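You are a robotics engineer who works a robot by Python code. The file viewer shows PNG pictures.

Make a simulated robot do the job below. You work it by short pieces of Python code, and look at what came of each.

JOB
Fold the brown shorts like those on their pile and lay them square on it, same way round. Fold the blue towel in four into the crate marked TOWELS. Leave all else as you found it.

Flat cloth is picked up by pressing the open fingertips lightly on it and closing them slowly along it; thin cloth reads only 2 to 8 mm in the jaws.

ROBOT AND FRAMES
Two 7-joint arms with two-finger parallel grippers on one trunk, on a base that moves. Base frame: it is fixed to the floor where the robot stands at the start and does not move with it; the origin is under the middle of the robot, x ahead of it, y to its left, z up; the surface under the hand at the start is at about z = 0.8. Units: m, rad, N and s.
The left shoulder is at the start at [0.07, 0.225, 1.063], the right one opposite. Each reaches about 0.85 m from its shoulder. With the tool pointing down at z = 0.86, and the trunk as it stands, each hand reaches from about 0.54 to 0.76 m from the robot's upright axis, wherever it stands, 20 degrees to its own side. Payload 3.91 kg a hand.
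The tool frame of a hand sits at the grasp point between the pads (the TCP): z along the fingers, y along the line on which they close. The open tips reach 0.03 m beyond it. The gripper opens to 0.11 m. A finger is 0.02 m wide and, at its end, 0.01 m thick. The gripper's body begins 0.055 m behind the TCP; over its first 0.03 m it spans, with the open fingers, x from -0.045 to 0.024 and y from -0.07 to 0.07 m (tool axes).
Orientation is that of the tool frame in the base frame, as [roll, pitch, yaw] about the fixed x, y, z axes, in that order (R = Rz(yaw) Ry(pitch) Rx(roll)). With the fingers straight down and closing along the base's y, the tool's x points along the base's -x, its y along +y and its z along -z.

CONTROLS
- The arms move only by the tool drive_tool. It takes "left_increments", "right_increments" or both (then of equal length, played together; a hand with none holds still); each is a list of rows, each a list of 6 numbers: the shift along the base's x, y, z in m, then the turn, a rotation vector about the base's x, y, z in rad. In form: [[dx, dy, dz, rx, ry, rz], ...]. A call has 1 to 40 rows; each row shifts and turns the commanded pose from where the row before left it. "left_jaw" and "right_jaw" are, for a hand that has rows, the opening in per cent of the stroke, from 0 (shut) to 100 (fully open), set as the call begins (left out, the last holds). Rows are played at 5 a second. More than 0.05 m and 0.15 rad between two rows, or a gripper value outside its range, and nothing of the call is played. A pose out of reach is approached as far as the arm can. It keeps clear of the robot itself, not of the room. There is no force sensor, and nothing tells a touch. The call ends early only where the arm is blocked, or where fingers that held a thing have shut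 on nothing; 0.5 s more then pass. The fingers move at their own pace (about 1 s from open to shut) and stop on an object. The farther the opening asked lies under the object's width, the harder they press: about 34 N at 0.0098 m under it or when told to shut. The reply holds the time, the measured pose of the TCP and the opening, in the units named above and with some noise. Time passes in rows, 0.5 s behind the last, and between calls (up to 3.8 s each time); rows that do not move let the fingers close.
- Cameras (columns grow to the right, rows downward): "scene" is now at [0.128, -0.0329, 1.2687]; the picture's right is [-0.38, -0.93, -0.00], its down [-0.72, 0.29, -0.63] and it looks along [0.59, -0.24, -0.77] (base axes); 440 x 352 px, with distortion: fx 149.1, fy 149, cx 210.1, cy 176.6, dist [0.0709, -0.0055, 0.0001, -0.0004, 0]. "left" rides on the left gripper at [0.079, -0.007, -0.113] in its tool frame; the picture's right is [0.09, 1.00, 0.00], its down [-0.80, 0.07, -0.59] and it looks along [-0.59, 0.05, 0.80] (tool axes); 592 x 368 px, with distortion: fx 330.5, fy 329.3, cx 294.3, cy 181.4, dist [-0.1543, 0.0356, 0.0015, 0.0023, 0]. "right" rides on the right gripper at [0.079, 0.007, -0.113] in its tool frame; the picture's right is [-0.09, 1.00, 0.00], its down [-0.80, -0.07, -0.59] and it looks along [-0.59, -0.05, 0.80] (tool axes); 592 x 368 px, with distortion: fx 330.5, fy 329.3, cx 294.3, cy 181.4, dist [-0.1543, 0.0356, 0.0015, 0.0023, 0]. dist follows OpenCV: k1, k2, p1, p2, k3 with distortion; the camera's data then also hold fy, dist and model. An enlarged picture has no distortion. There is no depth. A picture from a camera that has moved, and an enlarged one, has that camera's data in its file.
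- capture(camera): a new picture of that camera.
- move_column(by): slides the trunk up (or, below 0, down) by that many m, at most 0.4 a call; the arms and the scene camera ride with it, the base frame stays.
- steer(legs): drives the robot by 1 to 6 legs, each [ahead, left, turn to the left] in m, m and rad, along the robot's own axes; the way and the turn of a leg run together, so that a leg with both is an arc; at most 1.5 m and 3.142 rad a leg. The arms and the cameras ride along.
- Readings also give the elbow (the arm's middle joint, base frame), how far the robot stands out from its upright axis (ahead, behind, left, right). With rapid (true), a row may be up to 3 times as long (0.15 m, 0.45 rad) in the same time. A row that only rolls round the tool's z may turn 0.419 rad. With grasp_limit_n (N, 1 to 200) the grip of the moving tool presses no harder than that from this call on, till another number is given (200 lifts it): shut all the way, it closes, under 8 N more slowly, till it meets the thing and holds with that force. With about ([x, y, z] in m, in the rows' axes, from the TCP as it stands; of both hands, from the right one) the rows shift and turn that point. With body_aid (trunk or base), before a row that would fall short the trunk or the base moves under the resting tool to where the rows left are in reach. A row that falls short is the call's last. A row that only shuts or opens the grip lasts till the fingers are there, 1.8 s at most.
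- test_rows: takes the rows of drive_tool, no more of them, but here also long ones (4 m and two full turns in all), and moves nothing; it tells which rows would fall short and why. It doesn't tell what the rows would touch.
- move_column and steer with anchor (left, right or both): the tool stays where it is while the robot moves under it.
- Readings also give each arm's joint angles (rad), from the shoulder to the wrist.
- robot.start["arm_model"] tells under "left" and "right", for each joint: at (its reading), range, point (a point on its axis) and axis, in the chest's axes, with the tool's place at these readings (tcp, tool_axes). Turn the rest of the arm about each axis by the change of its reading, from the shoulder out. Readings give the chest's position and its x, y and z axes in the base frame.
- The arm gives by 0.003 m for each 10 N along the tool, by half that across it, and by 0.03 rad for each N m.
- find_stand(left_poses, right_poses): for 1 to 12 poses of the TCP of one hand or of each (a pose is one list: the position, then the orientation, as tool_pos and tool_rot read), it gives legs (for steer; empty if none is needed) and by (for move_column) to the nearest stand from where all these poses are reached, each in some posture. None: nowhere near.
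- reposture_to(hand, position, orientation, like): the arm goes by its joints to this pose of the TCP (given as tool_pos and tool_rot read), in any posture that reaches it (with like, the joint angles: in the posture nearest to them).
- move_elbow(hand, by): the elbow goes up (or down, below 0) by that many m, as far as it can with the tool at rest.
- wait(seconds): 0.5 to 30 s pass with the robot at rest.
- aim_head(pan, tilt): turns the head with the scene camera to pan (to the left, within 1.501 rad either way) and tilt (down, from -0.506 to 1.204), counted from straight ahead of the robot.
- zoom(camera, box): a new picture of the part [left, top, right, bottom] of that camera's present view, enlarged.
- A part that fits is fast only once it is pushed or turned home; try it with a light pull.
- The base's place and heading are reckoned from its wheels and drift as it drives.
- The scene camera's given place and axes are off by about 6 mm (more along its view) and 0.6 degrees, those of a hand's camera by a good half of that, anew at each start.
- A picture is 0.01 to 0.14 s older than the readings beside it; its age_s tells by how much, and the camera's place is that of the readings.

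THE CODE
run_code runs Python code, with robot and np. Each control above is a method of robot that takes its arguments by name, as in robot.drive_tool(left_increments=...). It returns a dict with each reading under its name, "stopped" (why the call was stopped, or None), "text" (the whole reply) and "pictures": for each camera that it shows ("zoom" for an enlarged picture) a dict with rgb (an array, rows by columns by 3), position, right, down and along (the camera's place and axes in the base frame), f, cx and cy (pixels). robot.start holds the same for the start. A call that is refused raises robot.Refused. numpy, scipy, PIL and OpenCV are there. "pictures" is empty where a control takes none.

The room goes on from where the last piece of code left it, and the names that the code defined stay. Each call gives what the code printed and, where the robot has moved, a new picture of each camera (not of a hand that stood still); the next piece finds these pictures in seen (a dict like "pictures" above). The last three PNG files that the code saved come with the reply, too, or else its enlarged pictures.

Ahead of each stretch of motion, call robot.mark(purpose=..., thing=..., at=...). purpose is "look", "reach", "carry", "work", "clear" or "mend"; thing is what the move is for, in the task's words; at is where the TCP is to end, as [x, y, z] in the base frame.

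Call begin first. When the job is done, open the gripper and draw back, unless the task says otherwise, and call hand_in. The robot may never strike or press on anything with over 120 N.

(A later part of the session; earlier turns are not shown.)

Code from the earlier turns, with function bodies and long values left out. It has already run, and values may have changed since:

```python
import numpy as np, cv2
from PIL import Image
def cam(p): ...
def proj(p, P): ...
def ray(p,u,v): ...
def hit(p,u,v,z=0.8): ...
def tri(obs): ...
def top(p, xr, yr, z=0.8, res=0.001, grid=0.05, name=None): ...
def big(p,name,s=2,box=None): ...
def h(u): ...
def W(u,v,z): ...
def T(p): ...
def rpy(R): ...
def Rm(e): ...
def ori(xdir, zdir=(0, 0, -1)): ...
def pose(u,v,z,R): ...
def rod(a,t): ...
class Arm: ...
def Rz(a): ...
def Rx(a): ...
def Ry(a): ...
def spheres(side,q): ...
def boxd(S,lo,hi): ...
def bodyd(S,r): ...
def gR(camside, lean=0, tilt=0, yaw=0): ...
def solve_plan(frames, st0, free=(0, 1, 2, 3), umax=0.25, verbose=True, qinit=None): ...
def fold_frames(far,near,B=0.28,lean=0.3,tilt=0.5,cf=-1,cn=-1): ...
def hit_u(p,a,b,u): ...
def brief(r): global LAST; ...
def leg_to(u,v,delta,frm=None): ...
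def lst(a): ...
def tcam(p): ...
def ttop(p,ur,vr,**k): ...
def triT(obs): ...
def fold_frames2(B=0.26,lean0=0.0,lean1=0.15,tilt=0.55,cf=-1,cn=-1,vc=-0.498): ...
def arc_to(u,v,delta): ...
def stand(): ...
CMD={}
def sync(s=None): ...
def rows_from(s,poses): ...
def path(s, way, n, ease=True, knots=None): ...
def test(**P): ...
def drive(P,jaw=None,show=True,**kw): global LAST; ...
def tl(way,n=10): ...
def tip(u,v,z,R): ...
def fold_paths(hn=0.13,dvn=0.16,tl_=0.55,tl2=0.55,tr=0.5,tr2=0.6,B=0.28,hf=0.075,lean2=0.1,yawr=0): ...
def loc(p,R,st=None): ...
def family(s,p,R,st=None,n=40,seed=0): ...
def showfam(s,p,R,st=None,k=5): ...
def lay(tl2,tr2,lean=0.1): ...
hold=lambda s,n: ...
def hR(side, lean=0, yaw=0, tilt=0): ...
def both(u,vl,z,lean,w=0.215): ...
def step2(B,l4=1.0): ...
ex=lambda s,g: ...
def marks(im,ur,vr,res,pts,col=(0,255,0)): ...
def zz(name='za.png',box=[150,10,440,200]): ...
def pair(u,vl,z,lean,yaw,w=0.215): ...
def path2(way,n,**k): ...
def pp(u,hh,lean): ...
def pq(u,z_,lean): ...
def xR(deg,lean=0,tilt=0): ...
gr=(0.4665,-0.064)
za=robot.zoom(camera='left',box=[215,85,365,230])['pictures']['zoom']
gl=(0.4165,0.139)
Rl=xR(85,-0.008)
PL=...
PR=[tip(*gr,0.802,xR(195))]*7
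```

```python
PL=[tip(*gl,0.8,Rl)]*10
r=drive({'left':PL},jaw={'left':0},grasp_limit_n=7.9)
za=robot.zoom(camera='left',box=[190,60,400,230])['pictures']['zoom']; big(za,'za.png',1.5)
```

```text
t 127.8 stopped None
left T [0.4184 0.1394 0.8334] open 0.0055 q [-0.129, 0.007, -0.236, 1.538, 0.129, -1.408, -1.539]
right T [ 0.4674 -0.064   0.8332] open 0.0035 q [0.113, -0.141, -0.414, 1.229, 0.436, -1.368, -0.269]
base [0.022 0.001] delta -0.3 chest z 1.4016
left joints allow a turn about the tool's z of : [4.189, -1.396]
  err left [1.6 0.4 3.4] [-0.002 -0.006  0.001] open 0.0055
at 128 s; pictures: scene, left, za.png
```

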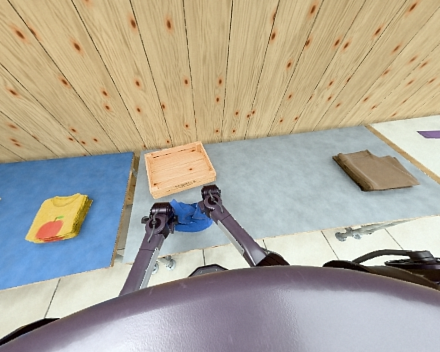

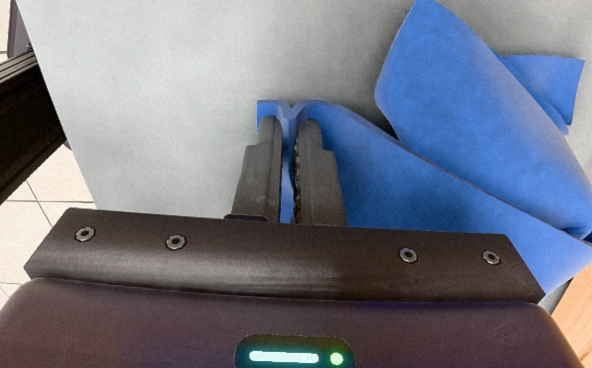

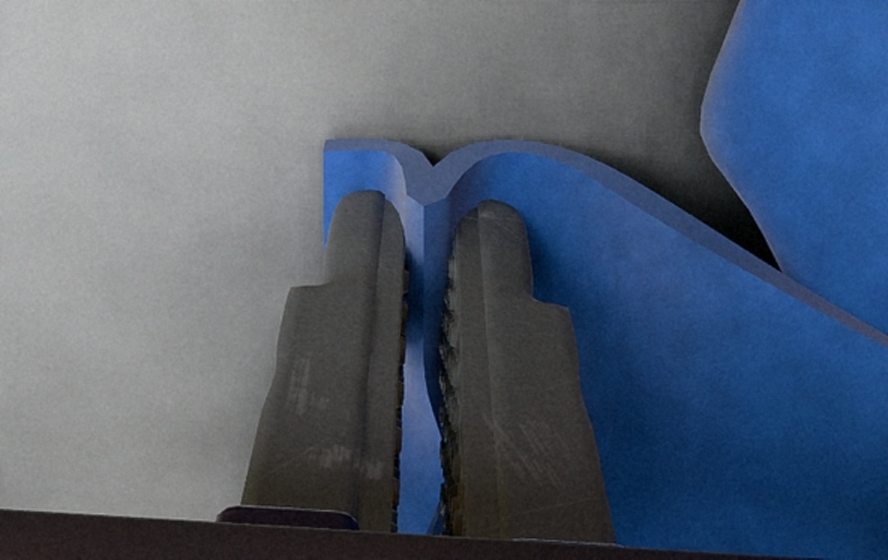

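```python
PL=hold('left',2)+path('left',[tip(0.425,0.14,0.90,xR(87,0.05)),tip(0.47,0.135,1.04,xR(89,0.3)),tip(0.54,0.125,1.15,xR(90,0.55))],20,knots=[0,0.3,0.66,1])
PR=hold('right',2)+path('right',[tip(0.46,-0.08,0.90,xR(165,0.05)),tip(0.48,-0.108,1.04,xR(122,0.3)),tip(0.54,-0.125,1.15,xR(90,0.55))],20,knots=[0,0.3,0.66,1])
print(max(np.linalg.norm(a[3:]) for a in rows_from('right',PR)))
t=test(left=PL,right=PR)
```

```text
0.14053317471190255
TEST: every row is in reach
at 128 s; pictures: scene
```

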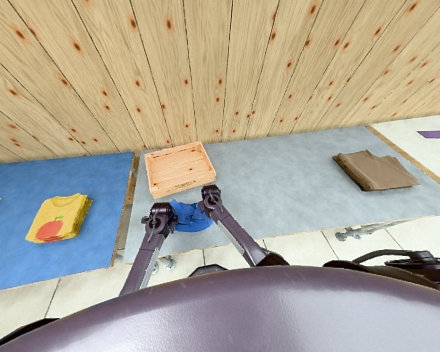

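```python
robot.mark(purpose='work',thing='blue towel',at=lst(W(*PL[-1][0])))
r=drive({'left':PL,'right':PR},jaw={'left':0,'right':0},grasp_limit_n=30)
z=robot.zoom(camera='scene',box=[110,110,280,246])['pictures']['zoom']; big(z,'za.png',2)
```

```text
t 133.2 stopped None
left T [0.5247 0.1253 1.1746] open 0.0041 q [0.218, 0.188, -0.391, 2.171, 0.148, -1.799, -1.278]
right T [ 0.5241 -0.1251  1.1749] open 0.0032 q [0.599, 0.466, -0.932, 2.079, 1.15, -1.913, 1.414]
base [0.022 0.001] delta -0.3 chest z 1.4014
left joints allow a turn about the tool's z of : [2.094, -0.698]
right joints allow a turn about the tool's z of : [1.571, -1.222]
  err left [ 0.4  0.3 -1. ] [ 0.003  0.002 -0.001] open 0.0041
  err right [-0.2 -0.1 -0.7] [ 0.    -0.002  0.001] open 0.0032
at 133 s; pictures: scene, right, left, za.png
```

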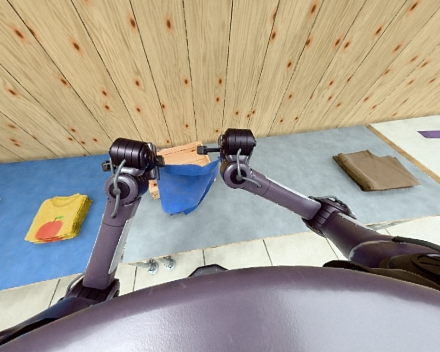

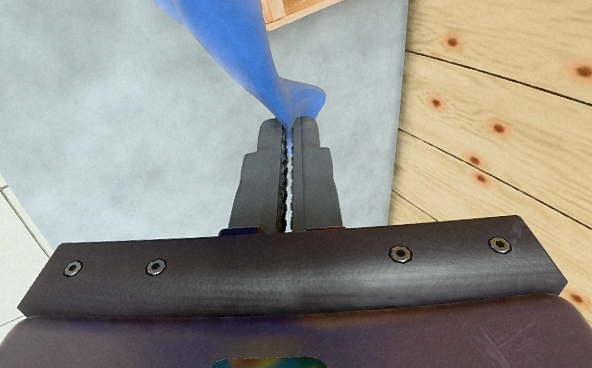

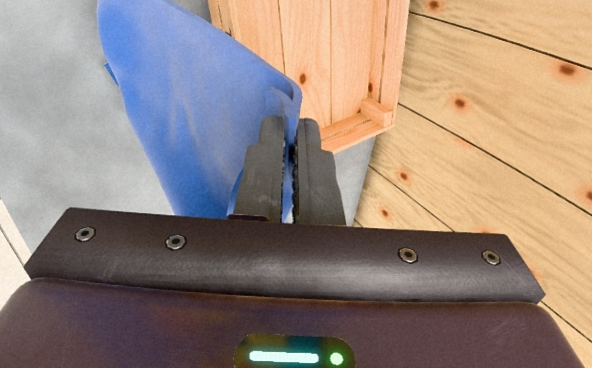

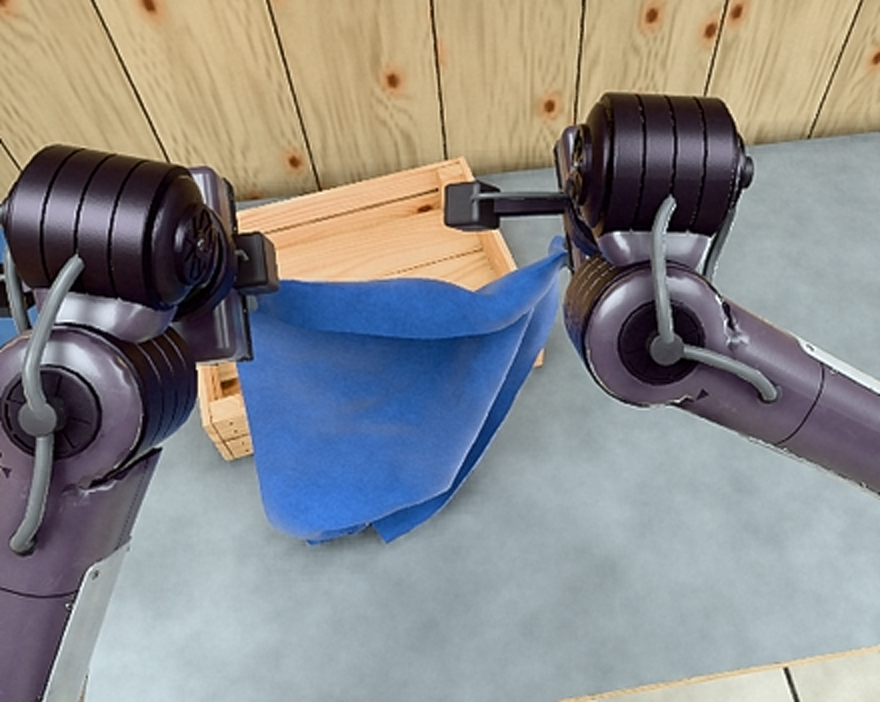

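```python
S16=seen; Z16=z
for uv in ((308,543),(387,542),(270,520),(440,505)):
    print(uv,T(hit(Z16,h(uv[0]),h(uv[1]),0.8)).round(3),hit_u(Z16,h(uv[0]),h(uv[1]),0.53).round(3))
for uv in ((280,280),(350,281),(430,279),(470,291),(510,275),(555,245),(300,325),(400,337),(490,335)):
    print(uv,hit_u(Z16,h(uv[0]),h(uv[1]),0.54).round(3))
z3=robot.zoom(camera='scene',box=[150,150,230,222])['pictures']['zoom']; big(z3,'za.png',2)
za=robot.zoom(camera='left',box=[60,0,360,220])['pictures']['zoom']; big(za,'zb.png',1.5)
za=robot.zoom(camera='right',box=[130,0,370,160])['pictures']['zoom']; big(za,'zc.png',1.5)
```

```text
(308, 543) [0.49  0.149 0.8  ] [0.53  0.169 0.705]
(387, 542) [0.478 0.066 0.8  ] [0.53  0.08  0.672]
(270, 520) [0.523 0.19  0.8  ] [0.53  0.194 0.784]
(440, 505) [0.511 0.006 0.8  ] [0.53  0.008 0.757]
(280, 280) [0.54  0.092 1.162]
(350, 281) [0.54  0.043 1.152]
(430, 279) [ 0.54  -0.016  1.143]
(470, 291) [ 0.54  -0.045  1.123]
(510, 275) [ 0.54  -0.077  1.136]
(555, 245) [ 0.54  -0.111  1.165]
(300, 325) [0.54  0.09  1.107]
(400, 337) [0.54  0.015 1.075]
(490, 335) [ 0.54  -0.06   1.061]
at 135 s; pictures: za.png, zb.png, zc.png
```

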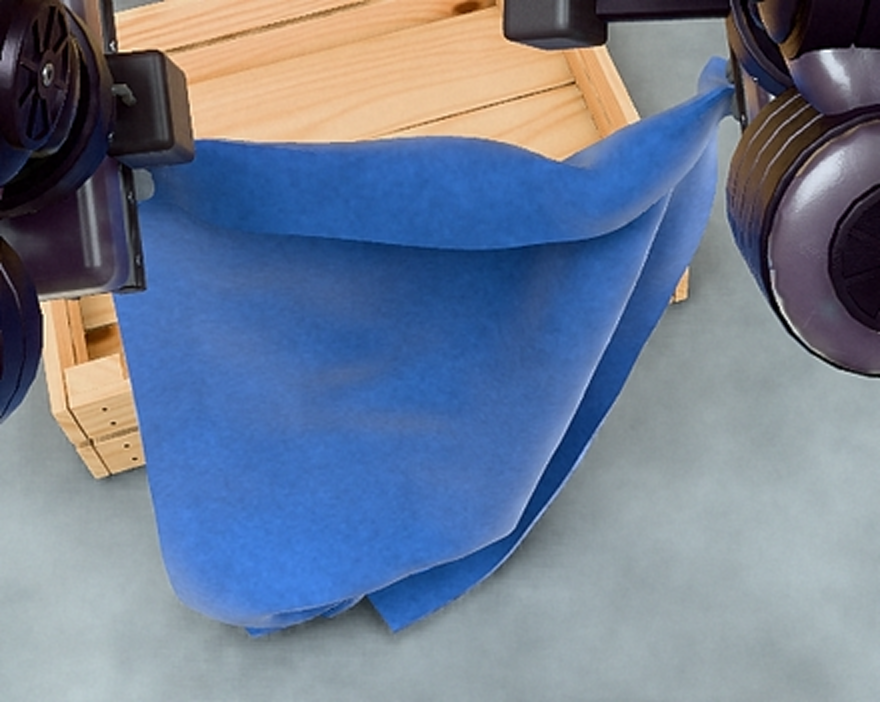

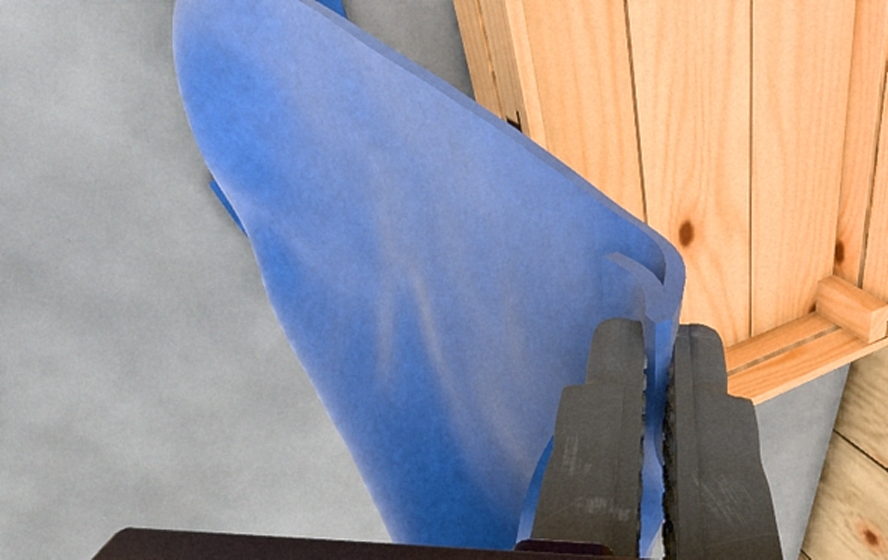

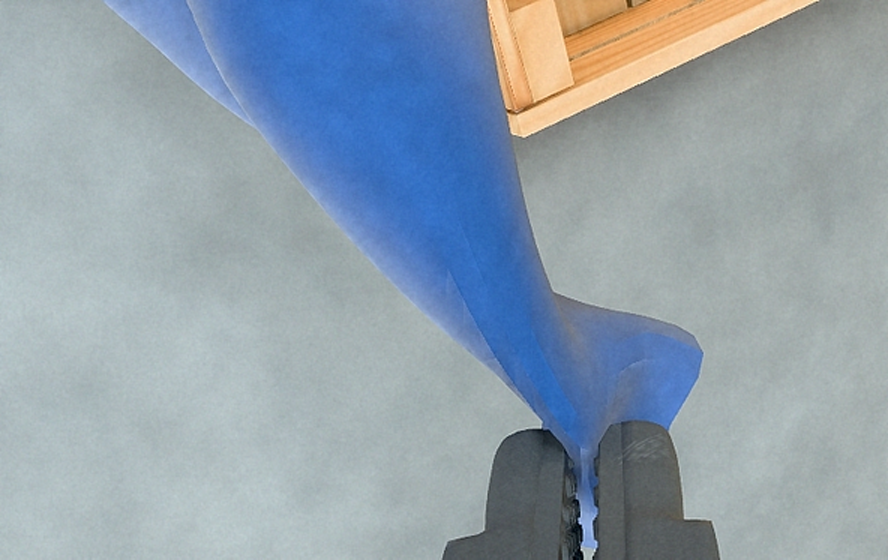

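```python
for uu,zz_,ln in ((0.56,1.33,0.95),(0.58,1.33,1.1),(0.56,1.33,1.2),(0.62,1.33,1.1)):
    PL=path('left',[tip(uu,0.135,zz_,xR(90,ln))],10); PR=path('right',[tip(uu,-0.135,zz_,xR(90,ln))],10)
    print(uu,zz_,ln); t=test(left=PL,right=PR)
```

```text
0.56 1.33 0.95
TEST: every row is in reach
0.58 1.33 1.1
TEST: every row is in reach
0.56 1.33 1.2
TEST: every row is in reach
0.62 1.33 1.1
TEST: every row is in reach
at 135 s; pictures: scene
```

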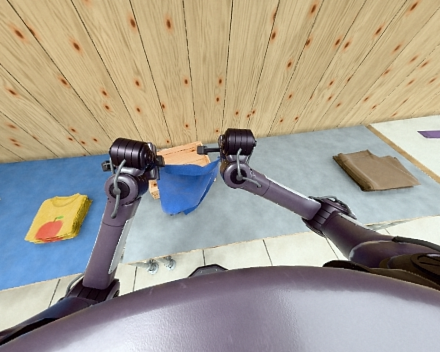

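```python
PL=path('left',[tip(0.555,0.135,1.34,xR(90,1.05))],10); PR=path('right',[tip(0.555,-0.135,1.34,xR(90,1.05))],10)
robot.mark(purpose='work',thing='blue towel',at=lst(W(*PL[-1][0])))
r=drive({'left':PL,'right':PR})
z=robot.zoom(camera='scene',box=[110,90,280,226])['pictures']['zoom']; big(z,'za.png',2)
```

```text
t 137.2 stopped None
left T [0.5294 0.1351 1.3545] open 0.0041 q [0.475, 0.314, -0.4, 2.396, 0.11, -1.749, -1.168]
right T [ 0.5291 -0.1361  1.3545] open 0.0032 q [0.913, 0.632, -0.974, 2.332, 1.007, -1.831, 1.662]
base [0.022 0.001] delta -0.3 chest z 1.4008
left joints allow a turn about the tool's z of : [2.094, -0.524]
right joints allow a turn about the tool's z of : [1.396, -1.396]
  err left [ 0.4  0.1 -0.4] [-0.005 -0.001 -0.001] open 0.0041
  err right [ 0.1 -1.1 -0.4] [-0.    -0.001 -0.001] open 0.0032
at 137 s; pictures: scene, right, left, za.png
```

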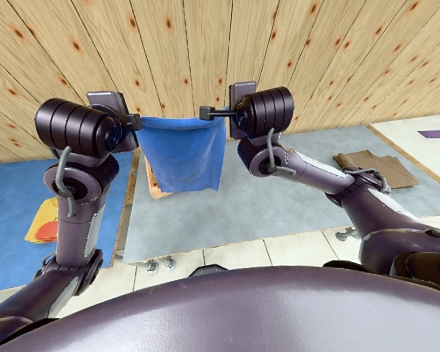

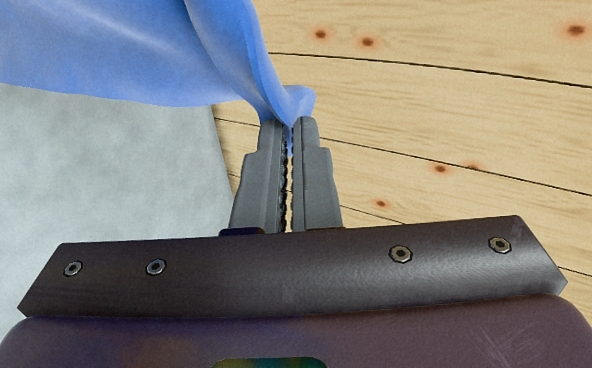

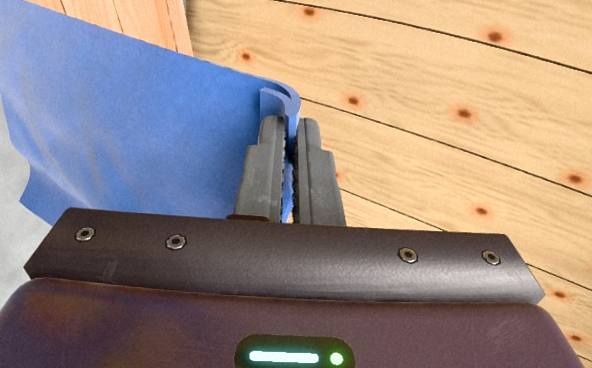

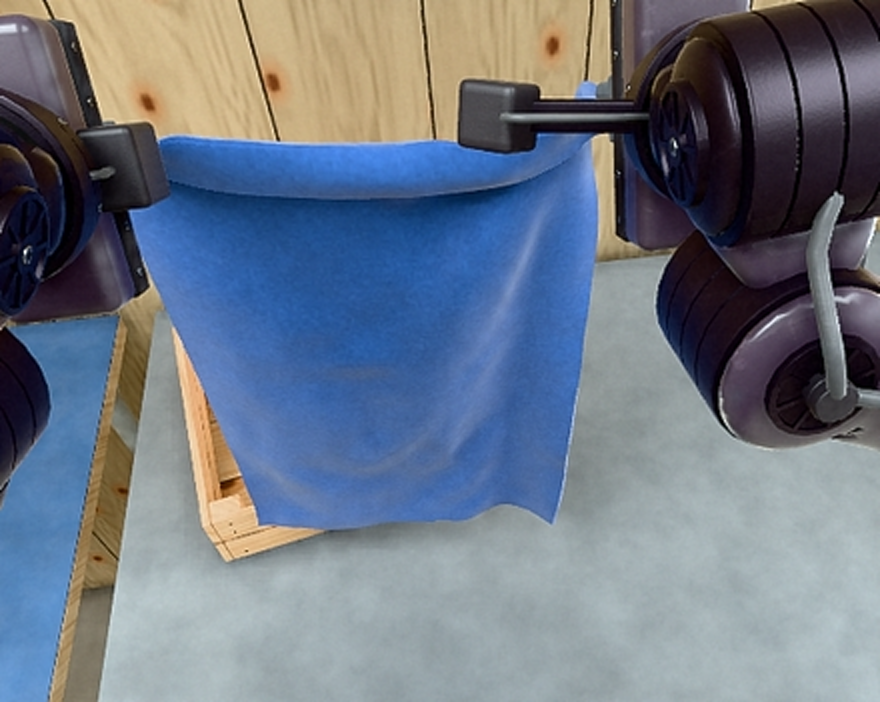

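```python
S17=seen; Z17=z
for uv in ((259,524),(553,522),(420,521),(320,198),(320,145),(585,85)):
    print(uv,hit_u(Z17,h(uv[0]),h(uv[1]),0.555).round(3))
print(triT([(Z17,h(553),h(522)),(S17['left'],20,201)]))
```

```text
(259, 524) [0.555 0.163 0.946]
(553, 522) [ 0.555 -0.125  0.87 ]
(420, 521) [0.555 0.013 0.91 ]
(320, 198) [0.555 0.035 1.302]
(320, 145) [0.555 0.028 1.337]
(585, 85) [ 0.555 -0.123  1.358]
(array([ 0.5344, -0.1175,  0.8976]), array([0.0053, 0.0053]))
at 137 s; pictures: none, as the robot has not moved
```

```python
d,a=leg_to(0.09,-0.37,0)
robot.mark(purpose='carry',thing='blue towel',at=lst(W(0.597,-0.236,1.354)))
r=robot.steer(legs=[[float(d[0]),float(d[1]),0.0]]); brief(r); sync()
vm=stand()[1]; print(vm)
def tp(u,z_,lean,w=0.274): return tip(u,vm+w/2,z_,xR(90,lean)),tip(u,vm-w/2,z_,xR(90,lean))
way=[tp(0.80,1.305,1.05),tp(0.905,1.255,1.0),tp(0.86,1.215,0.92),tp(0.76,1.165,0.78),tp(0.59,1.025,0.45),tp(0.478,0.90,0.15),tp(0.428,0.835,0.0),tp(0.426,0.807,0.0)]
PL,PR=path2(way,38,knots=[0,0.14,0.27,0.36,0.46,0.66,0.82,0.93,1.0])
print(max(np.linalg.norm(a[:3]) for a in rows_from('right',PR)))
t=test(left=PL,right=PR)
```

```text
t 140.4 stopped None
left T [ 0.595  -0.2289  1.3541] open 0.0041 q [0.475, 0.314, -0.401, 2.396, 0.11, -1.751, -1.166]
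right T [ 0.5974 -0.5001  1.354 ] open 0.0032 q [0.913, 0.632, -0.972, 2.332, 1.009, -1.831, 1.662]
base [ 0.089 -0.372] delta -0.2 chest z 1.4008
-0.3738226084434449
0.03903767084576376
TEST: every row is in reach
at 140 s; pictures: scene, right, left
```

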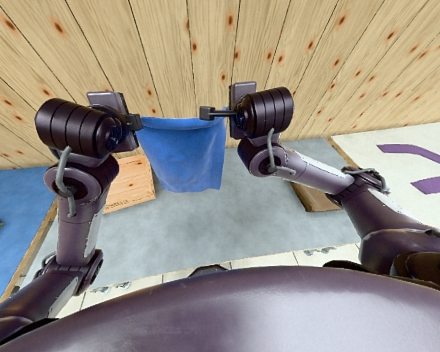

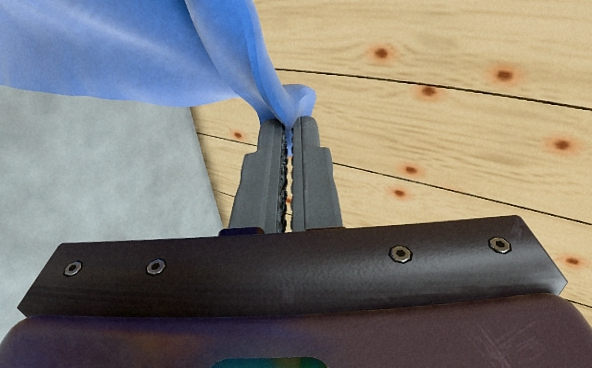

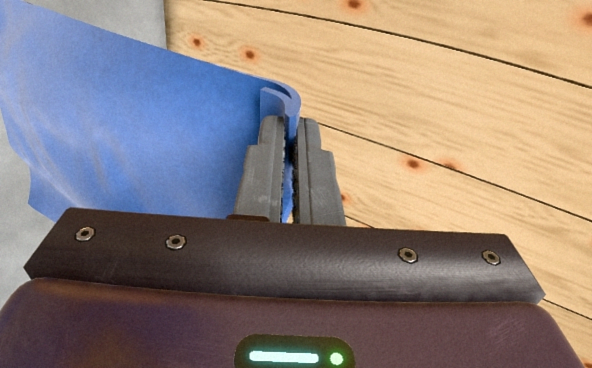

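```python
robot.mark(purpose='work',thing='blue towel',at=lst(W(*PL[-1][0])))
r=drive({'left':PL,'right':PR})
z=robot.zoom(camera='scene',box=[120,150,270,270])['pictures']['zoom']; big(z,'za.png',2)
```

```text
t 149.1 stopped None
left T [ 0.4247 -0.2365  0.8372] open 0.0041 q [-0.297, 0.089, -0.319, 1.71, 0.084, -1.396, -1.321]
right T [ 0.4251 -0.5105  0.8371] open 0.0032 q [-0.269, -0.103, -0.323, 1.641, 0.86, -1.328, 1.009]
base [ 0.089 -0.372] delta -0.2 chest z 1.4004
left joints allow a turn about the tool's z of : [4.363, -1.745]
right joints allow a turn about the tool's z of : [0.175, -6.283]
  err left [-1.3  0.4  0.2] [ 0.002 -0.004 -0.001] open 0.0041
  err right [-0.9  0.4  0.1] [-0.003 -0.004  0.002] open 0.0032
at 149 s; pictures: scene, right, left, za.png
```

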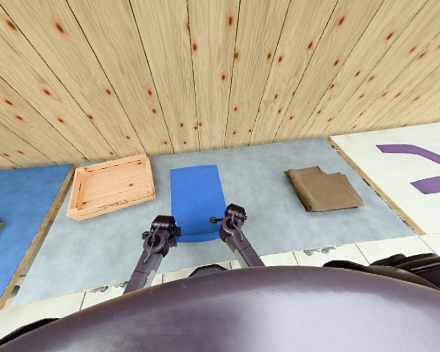

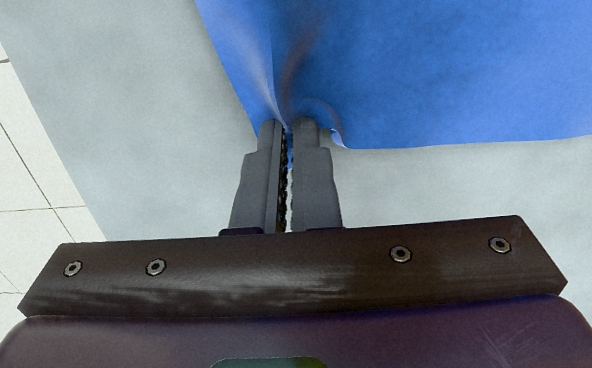

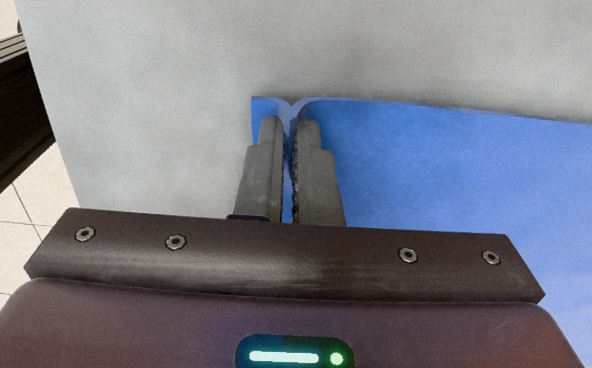

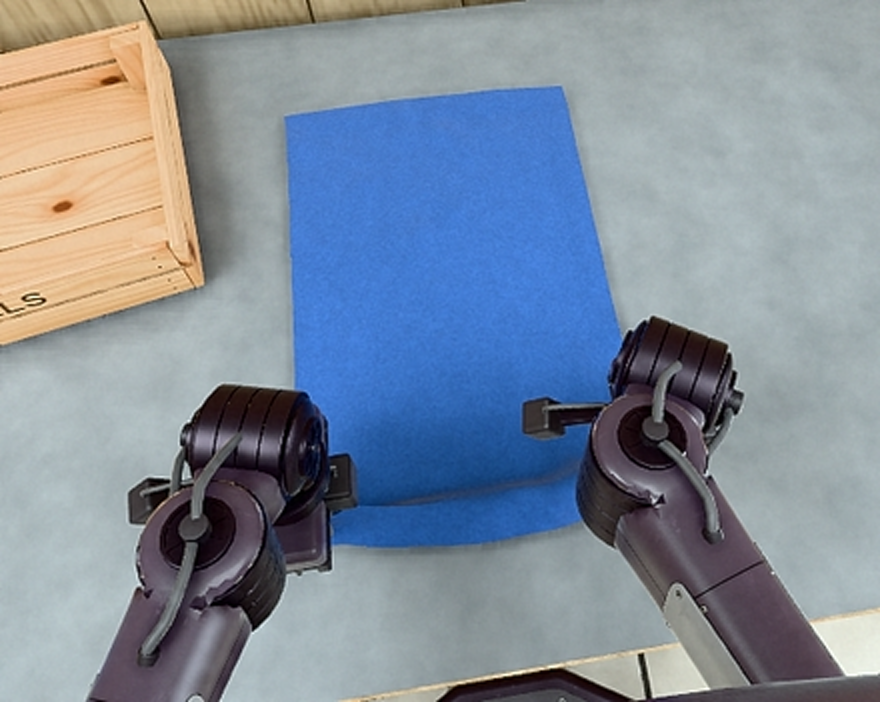

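```python
P=path2([tp(0.404,0.807,0.0)],3,ease=False)
PL,PR=P[0]+[P[0][-1]],P[1]+[P[1][-1]]
sv=dict(CMD); CMD['left']=PL[-1]; CMD['right']=PR[-1]
P=path2([tp(0.41,0.85,0.0),tp(0.50,0.89,0.0,0.27),tp(0.615,0.87,0.0,0.266)],12,knots=[0,0.25,0.6,1]); CMD.update(sv)
PL+=P[0]; PR+=P[1]
t=test(left=PL,right=PR)
if 'every row' in t['text']:
    robot.mark(purpose='reach',thing='blue towel',at=lst(W(*PL[-1][0])))
    r=drive({'left':PL,'right':PR},jaw={'left':0.06,'right':0.06})
    z=robot.zoom(camera='scene',box=[120,150,270,270])['pictures']['zoom']; big(z,'za.png',2)
```

```text
TEST: every row is in reach
t 152.9 stopped None
left T [ 0.6142 -0.2402  0.9004] open 0.06 q [0.272, -0.052, -0.195, 1.279, -0.002, -1.552, -1.365]
right T [ 0.6146 -0.5061  0.8999] open 0.0594 q [0.333, -0.143, -0.253, 1.175, 0.813, -1.506, 1.042]
base [ 0.089 -0.372] delta -0.2 chest z 1.4004
left joints allow a turn about the tool's z of : [4.189, -1.571]
right joints allow a turn about the tool's z of : [0.0, -6.283]
  err left [-0.8  0.6  0.4] [ 0.002 -0.002  0.   ] open 0.06
  err right [-0.4  0.7 -0.1] [ 0.004 -0.004  0.002] open 0.0594
at 153 s; pictures: scene, right, left, za.png
```

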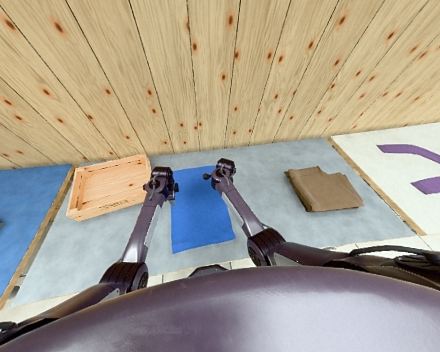

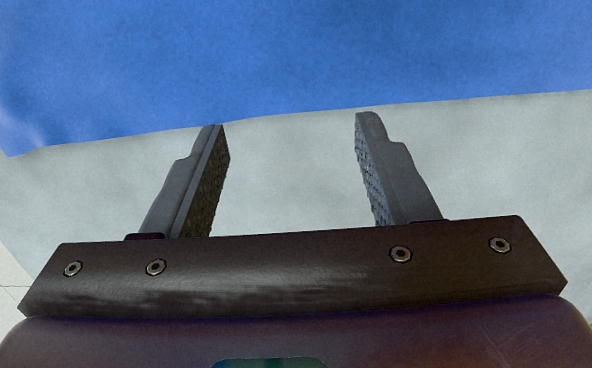

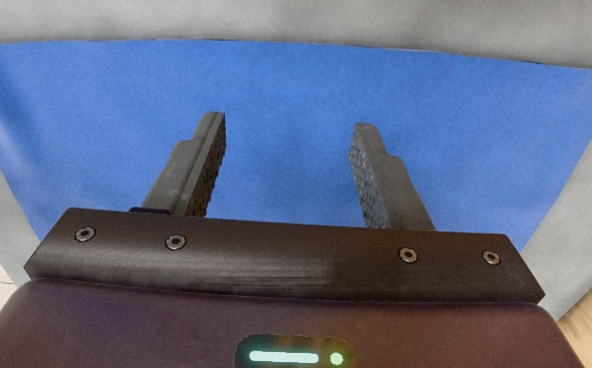

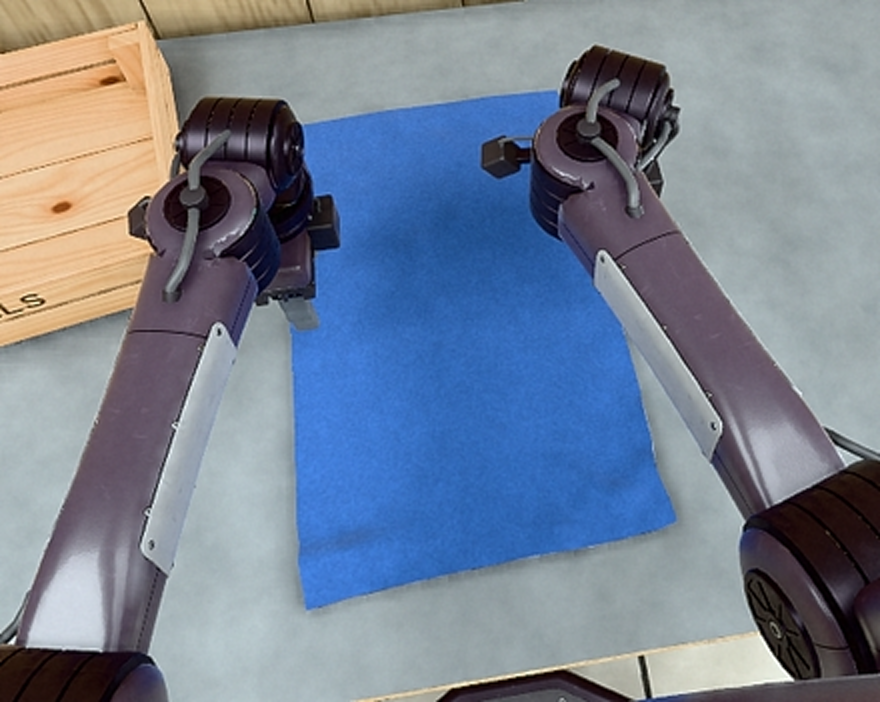

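```python
S18=seen; Z18=z
ur=(0.32,0.92); vr=(-0.58,-0.17)
a=ttop(Z18,ur,vr,z=0.803,res=0.001); b=ttop(S18['left'],ur,vr,z=0.803,res=0.001); c=ttop(S18['right'],ur,vr,z=0.803,res=0.001)
Image.fromarray(np.hstack([a,b,c])).save('za.png')
def bluemask(im):
    im=im.astype(int); return (im[...,2]-im[...,0]>55)
def edges(p,ur,vr,z=0.803,us=(),vs=(),res=0.0005):
    m=bluemask(ttop(p,ur,vr,z=z,res=res,grid=0))
    for u in us:
        r_=int((ur[1]-u)/res); k=np.where(m[r_])[0]
        if len(k): print('  u=%.3f: v %.4f .. %.4f'%(u,vr[1]-k[0]*res,vr[1]-k[-1]*res))
    for v in vs:
        c_=int((vr[1]-v)/res); k=np.where(m[:,c_])[0]
        if len(k): print('  v=%.3f: u %.4f .. %.4f'%(v,ur[1]-k[-1]*res,ur[1]-k[0]*res))
for n,p in (('scene',Z18),('left',S18['left']),('right',S18['right'])):
    print(n); edges(p,ur,vr,us=(0.45,0.55,0.61,0.68),vs=(-0.24,-0.27,-0.3,-0.37,-0.45,-0.49))
```

```text
scene
  u=0.450: v -0.2195 .. -0.5340
  u=0.550: v -0.2165 .. -0.5330
  u=0.610: v -0.2140 .. -0.5155
  u=0.680: v -0.2380 .. -0.4780
  v=-0.240: u 0.3625 .. 0.8610
  v=-0.270: u 0.3660 .. 0.8635
  v=-0.300: u 0.3685 .. 0.8660
  v=-0.370: u 0.3720 .. 0.8675
  v=-0.450: u 0.3740 .. 0.8700
  v=-0.490: u 0.3765 .. 0.8690
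left
  u=0.450: v -0.2150 .. -0.3620
  u=0.550: v -0.2125 .. -0.3615
  u=0.610: v -0.2100 .. -0.3615
  u=0.680: v -0.2075 .. -0.3605
  v=-0.240: u 0.4020 .. 0.8480
  v=-0.270: u 0.3885 .. 0.8570
  v=-0.300: u 0.3750 .. 0.8590
  v=-0.370: u 0.3660 .. 0.8605
right
  u=0.450: v -0.4255 .. -0.5295
  u=0.550: v -0.4425 .. -0.5270
  u=0.610: v -0.4500 .. -0.5235
  u=0.680: v -0.4545 .. -0.5220
  v=-0.450: u 0.4175 .. 0.6135
  v=-0.490: u 0.3920 .. 0.8210
at 153 s; pictures: za.png
```

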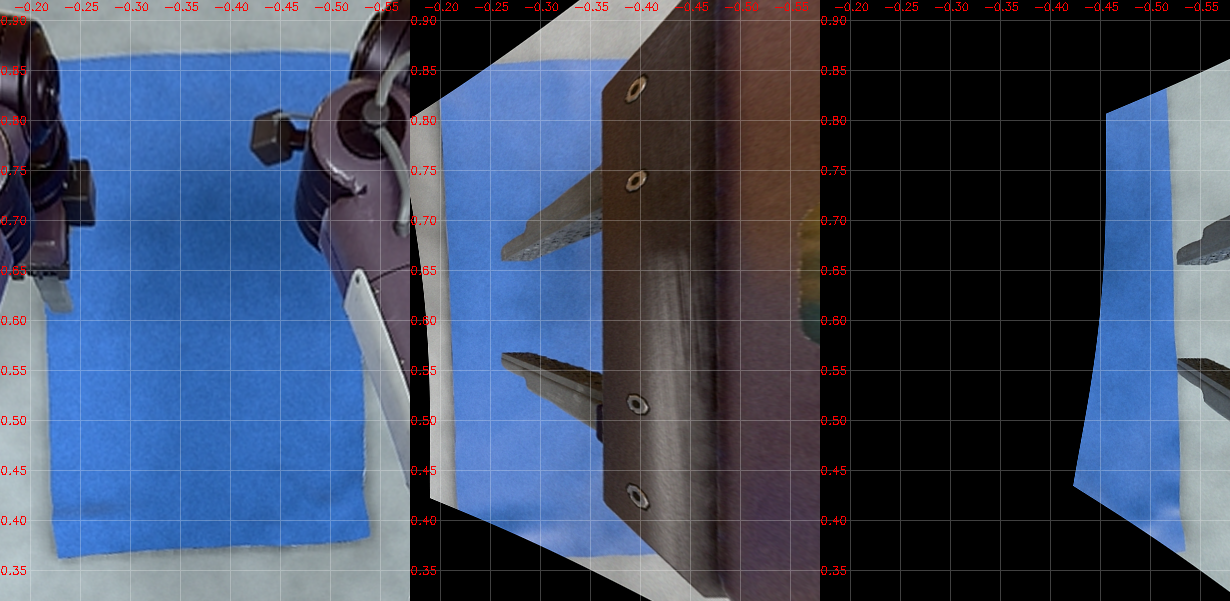

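```python
gl=(0.6075,-0.232); gr=(0.617,-0.502); Rg=xR(92,-0.005)
PL=path('left',[tip(*gl,0.825,Rg),tip(*gl,0.8003,Rg)],7); PR=path('right',[tip(*gr,0.825,Rg),tip(*gr,0.7998,Rg)],7)
robot.mark(purpose='reach',thing='blue towel',at=lst(W(*PL[-1][0])))
r=drive({'left':PL,'right':PR},show=False)
r=drive({'left':hold('left',12),'right':hold('right',12)},jaw={'left':0,'right':0},grasp_limit_n=7.9)
zz();
z=robot.zoom(camera='scene',box=[120,150,270,270])['pictures']['zoom']; big(z,'zb.png',2)
edges(z,ur,vr,vs=(-0.24,-0.27,-0.3,-0.37,-0.45,-0.49))
```

```text
err left [-0.5  0.6  3.5] [ 0.002 -0.009 -0.004] open 0.06
  err right [-0.4  1.7  3.3] [-0.002 -0.001  0.001] open 0.0594
t 161.9 stopped None
left T [ 0.608  -0.231   0.8337] open 0.0055 q [0.295, -0.052, -0.175, 1.059, -0.009, -1.356, -1.344]
right T [ 0.6174 -0.5005  0.8331] open 0.0055 q [0.347, -0.143, -0.155, 0.969, 0.312, -1.321, 1.424]
base [ 0.089 -0.372] delta -0.2 chest z 1.4008
left joints allow a turn about the tool's z of : [4.189, -0.698]
right joints allow a turn about the tool's z of : [0.0, -6.283]
  err left [0.4 1.  3.4] [-0.    -0.005  0.001] open 0.0055
  err right [0.2 1.5 3.3] [ 0.003 -0.003  0.001] open 0.0055
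  v=-0.240: u 0.3780 .. 0.8400
  v=-0.270: u 0.3790 .. 0.8420
  v=-0.300: u 0.3795 .. 0.8445
  v=-0.370: u 0.3800 .. 0.8470
  v=-0.450: u 0.3840 .. 0.8490
  v=-0.490: u 0.3870 .. 0.8480
at 162 s; pictures: scene, right, left, za.png, zb.png
```

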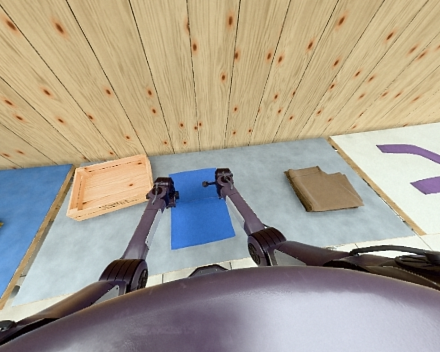

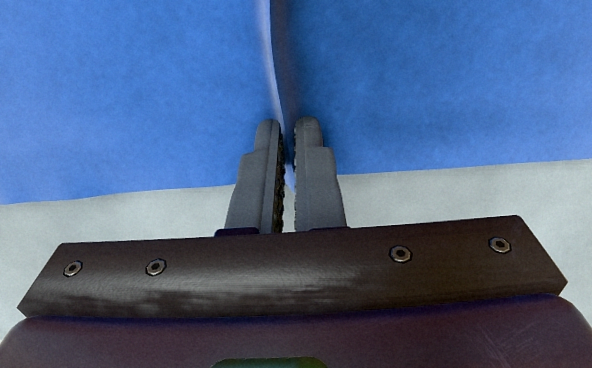

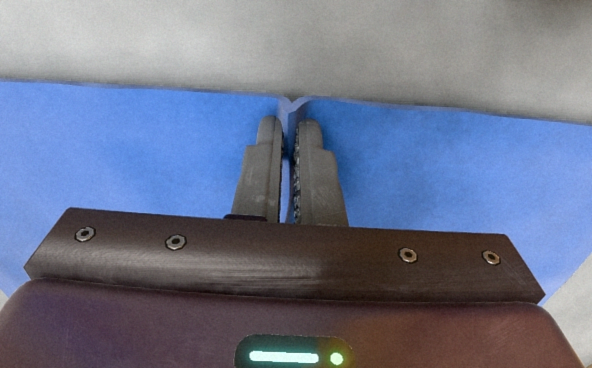

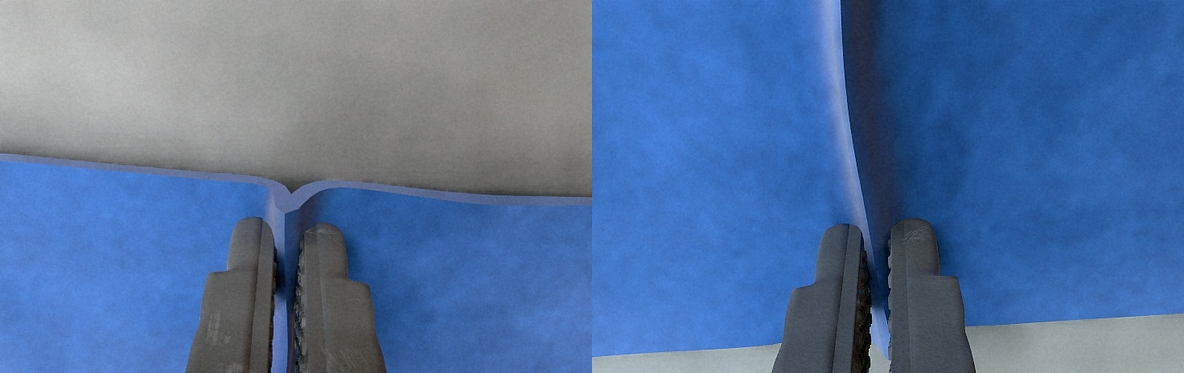

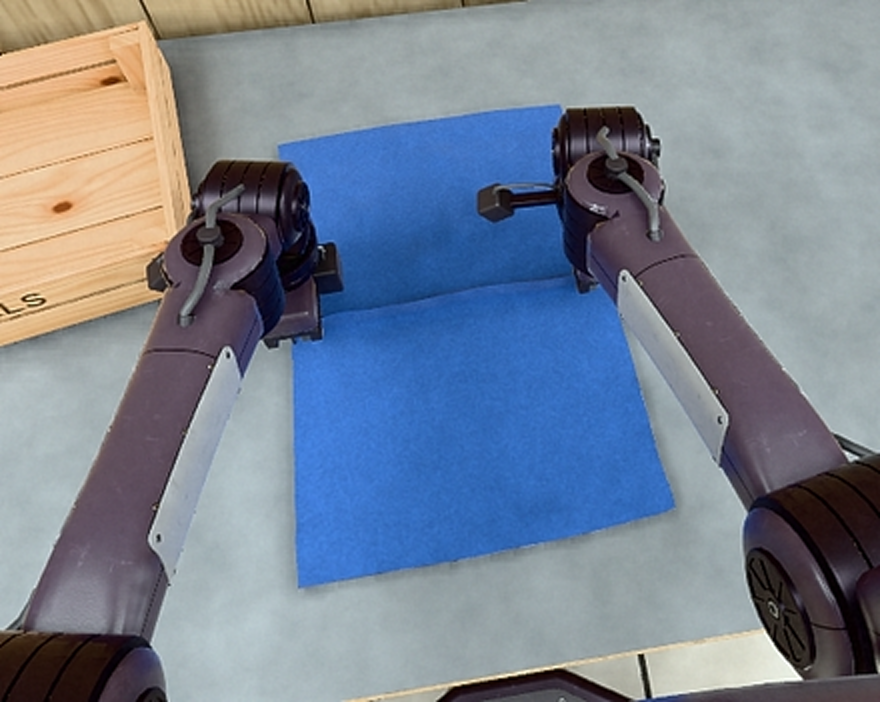

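```python
def gp(c,z_,phi,lean,w,lx=90,rx=90):
    # two hands on a line of direction phi (right -> left), fingers leaning toward phi-90
    a=np.radians(phi); n=np.array([np.cos(a),np.sin(a)]); Y=Rz(a-np.pi/2); c=np.asarray(c,float)
    return tip(*(c+n*w/2),z_,Y@xR(lx,lean)),tip(*(c-n*w/2),z_,Y@xR(rx,lean))
def fold2(C,phi,l4,L=0.228):
    a=np.radians(phi-90); d=np.array([np.cos(a),np.sin(a)]); C=np.array(C)
    E=C-0.106*d; F=E+(L+0.03)*d   # final tip centre, touch point
    w=0.271; c0=np.array([0.612,-0.367])
    way=[gp(c0,0.92,92,0.1,w),gp(c0+0.2*(F-c0),1.035,92+0.2*(phi-92),0.3,w),gp(c0+0.7*(F-c0),1.065,92+0.8*(phi-92),0.42,w),gp(F+0.005*d,1.045,phi,0.48,w),
         gp(F-0.035*d,1.012,phi,0.52,w),gp(F-0.115*d,0.96,phi,0.6,w),gp(F-0.20*d,0.885,phi,0.5*(0.6+l4),w),gp(E+0.012*d,0.838,phi,l4,w),gp(E,0.818,phi,l4,w)]
    PL,PR=path2(way,38,knots=[0,0.13,0.26,0.40,0.51,0.60,0.71,0.83,0.94,1])
    wd=gp(E-0.04*d,0.826,phi,l4,w)
    return PL,PR,wd,E,d
for C,phi,l4 in (((0.58,-0.42),50,0.85),((0.60,-0.48),50,0.85),((0.62,-0.50),50,0.85),((0.62,-0.50),55,0.85),((0.60,-0.48),55,0.7)):
    PL,PR,wd,E,d=fold2(C,phi,l4); print(C,phi,l4)
    test(left=PL+[wd[0]],right=PR+[wd[1]])
```

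```text
(0.58, -0.42) 50 0.85
TEST: right hand would fall short: row 39 (row 39: joint 5, 7 at its end (1 is at the shoulder); short by 0.022 m and 0.0 rad; another posture of the arm reaches the last pose; with body_aid the robot looks for a place from which the rows are in reach)
(0.6, -0.48) 50 0.85
TEST: right hand would fall short: row 39 (row 39: joint 5, 7 at its end (1 is at the shoulder); short by 0.02 m and 0.035 rad; another posture of the arm reaches the last pose; with body_aid the robot looks for a place from which the rows are in reach)
(0.62, -0.5) 50 0.85
TEST: left hand would fall short: row 19 (row 19: the arm would meet the robot's body; short by 0.024 m and 0.052 rad; another posture of the arm reaches the last pose; with body_aid the robot looks for a place from which the rows are in reach)
right hand would fall short: row 39 (row 39: joint 5, 7 at its end (1 is at the shoulder); short by 0.005 m and 0.0 rad; another posture of the arm reaches the last pose; with body_aid the robot looks for a place from which the rows are in reach)
(0.62, -0.5) 55 0.85
TEST: left hand would fall short: row 19 (row 19: the arm would meet the robot's body; short by 0.023 m and 0.052 rad; another posture of the arm reaches the last pose; with body_aid the robot looks for a place from which the rows are in reach)
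(0.6, -0.48) 55 0.7
TEST: every row is in reach
at 162 s; pictures: scene
```

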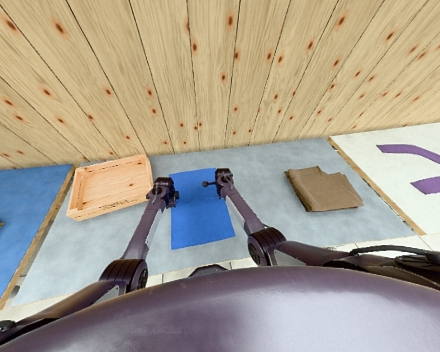

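```python
for C,phi,l4 in (((0.58,-0.42),50,0.75),((0.58,-0.44),48,0.75),((0.60,-0.46),50,0.75),((0.60,-0.48),55,0.7)):
    PL,PR,wd,E,d=fold2(C,phi,l4); print(C,phi,l4)
    PL=PL[1::2]+[wd[0]]; PR=PR[1::2]+[wd[1]]
    sv=dict(CMD); CMD['left']=PL[-1]; CMD['right']=PR[-1]
    P=path2([gp(E+0.02*d,0.89,phi+25,0.35,0.27),gp(C,0.89,phi+90,0,0.205)],10)
    CMD.update(sv)
    ex=[gp(C,0.805,phi+90,0,0.205),gp(C,0.97,phi+85,0.1,0.205),gp((0.64,-0.37),1.08,101,0.35,0.205)]
    test(left=PL+P[0]+[e[0] for e in ex],right=PR+P[1]+[e[1] for e in ex])
```

```text
(0.58, -0.42) 50 0.75
TEST: every row is in reach
(0.58, -0.44) 48 0.75
TEST: every row is in reach
(0.6, -0.46) 50 0.75
TEST: every row is in reach
(0.6, -0.48) 55 0.7
TEST: right hand would fall short: row 33 (row 33: the arm would meet the robot's body; short by 0.086 m and 0.471 rad; another posture of the arm reaches the last pose; with body_aid the robot looks for a place from which the rows are in reach)
at 162 s; pictures: scene
```

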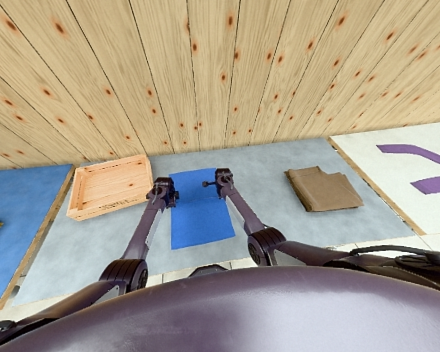

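```python
C2=(0.58,-0.42); phi2=50; l4=0.75
PL,PR,wd,E,d=fold2(C2,phi2,l4)
PL=hold('left',2)+PL; PR=hold('right',2)+PR
for s,P_ in (('left',PL),('right',PR)):
    R_=np.array(rows_from(s,P_)); print(np.linalg.norm(R_[:,:3],axis=1).max(),np.linalg.norm(R_[:,3:],axis=1).max())
t=test(left=PL,right=PR)
if 'every row' in t['text']:
    robot.mark(purpose='work',thing='blue towel',at=lst(W(*PL[-1][0])))
    r=drive({'left':PL,'right':PR},jaw={'left':0,'right':0},grasp_limit_n=30)
    z=robot.zoom(camera='scene',box=[130,160,270,272])['pictures']['zoom']; big(z,'za.png',2)
```

```text
0.035705292311893885 0.1072761023097764
0.030687340858482806 0.1072761023097764
TEST: every row is in reach
t 171.4 stopped None
left T [ 0.5695 -0.2341  0.8401] open 0.0041 q [-0.113, 0.148, -0.047, 1.403, -0.611, -0.504, -1.642]
right T [ 0.3951 -0.4418  0.8397] open 0.0041 q [0.597, 0.141, -2.197, 1.347, 1.302, -1.738, 3.005]
base [ 0.089 -0.372] delta -0.2 chest z 1.4007
left joints allow a turn about the tool's z of : [2.967, -1.047]
right joints allow a turn about the tool's z of : [0.0, -4.014]
  err left [-0.7  0.8  0.1] [ 0.001  0.001 -0.001] open 0.0041
  err right [-1.   0.7 -0.3] [ 0.002 -0.     0.001] open 0.0041
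at 171 s; pictures: scene, right, left, za.png
```

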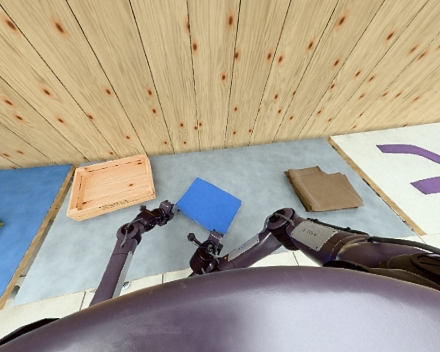

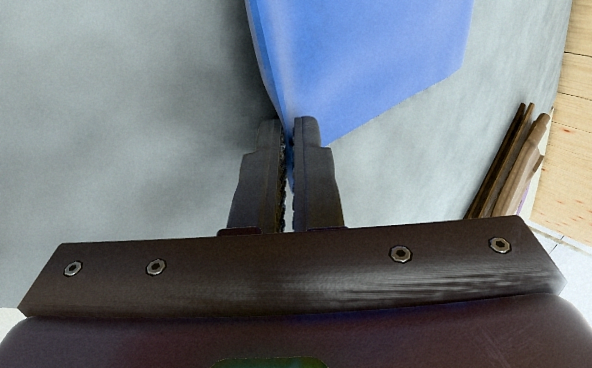

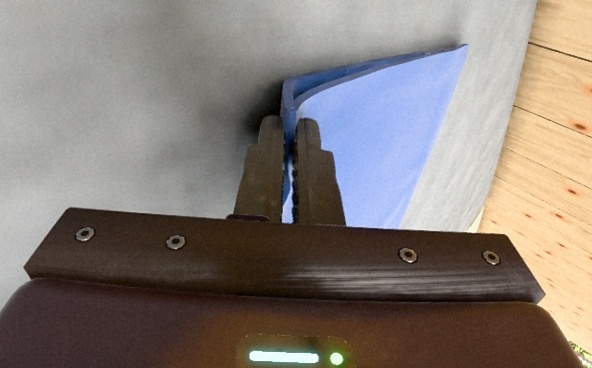

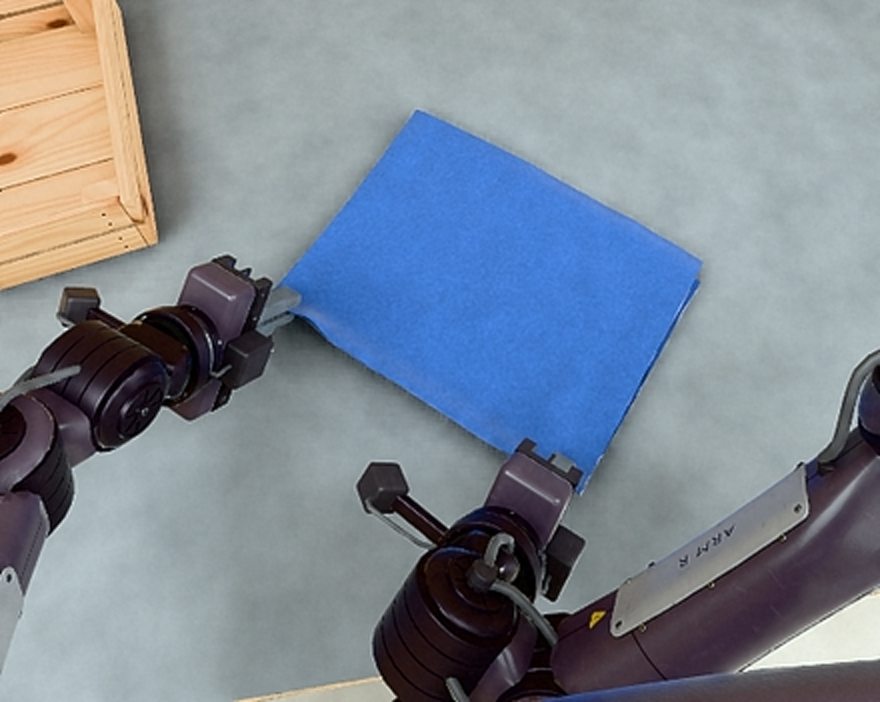

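```python
S19=seen; Z19=z
za=robot.zoom(camera='left',box=[380,20,490,90])['pictures']['zoom']; zb=robot.zoom(camera='right',box=[390,20,500,110])['pictures']['zoom']
Image.fromarray(np.hstack([za['rgb'][:360],zb['rgb'][:360]])).save('za.png')
zc=robot.zoom(camera='scene',box=[205,182,255,222])['pictures']['zoom']; big(zc,'zb.png',2)
```

```text
at 171 s; pictures: za.png, zb.png
```

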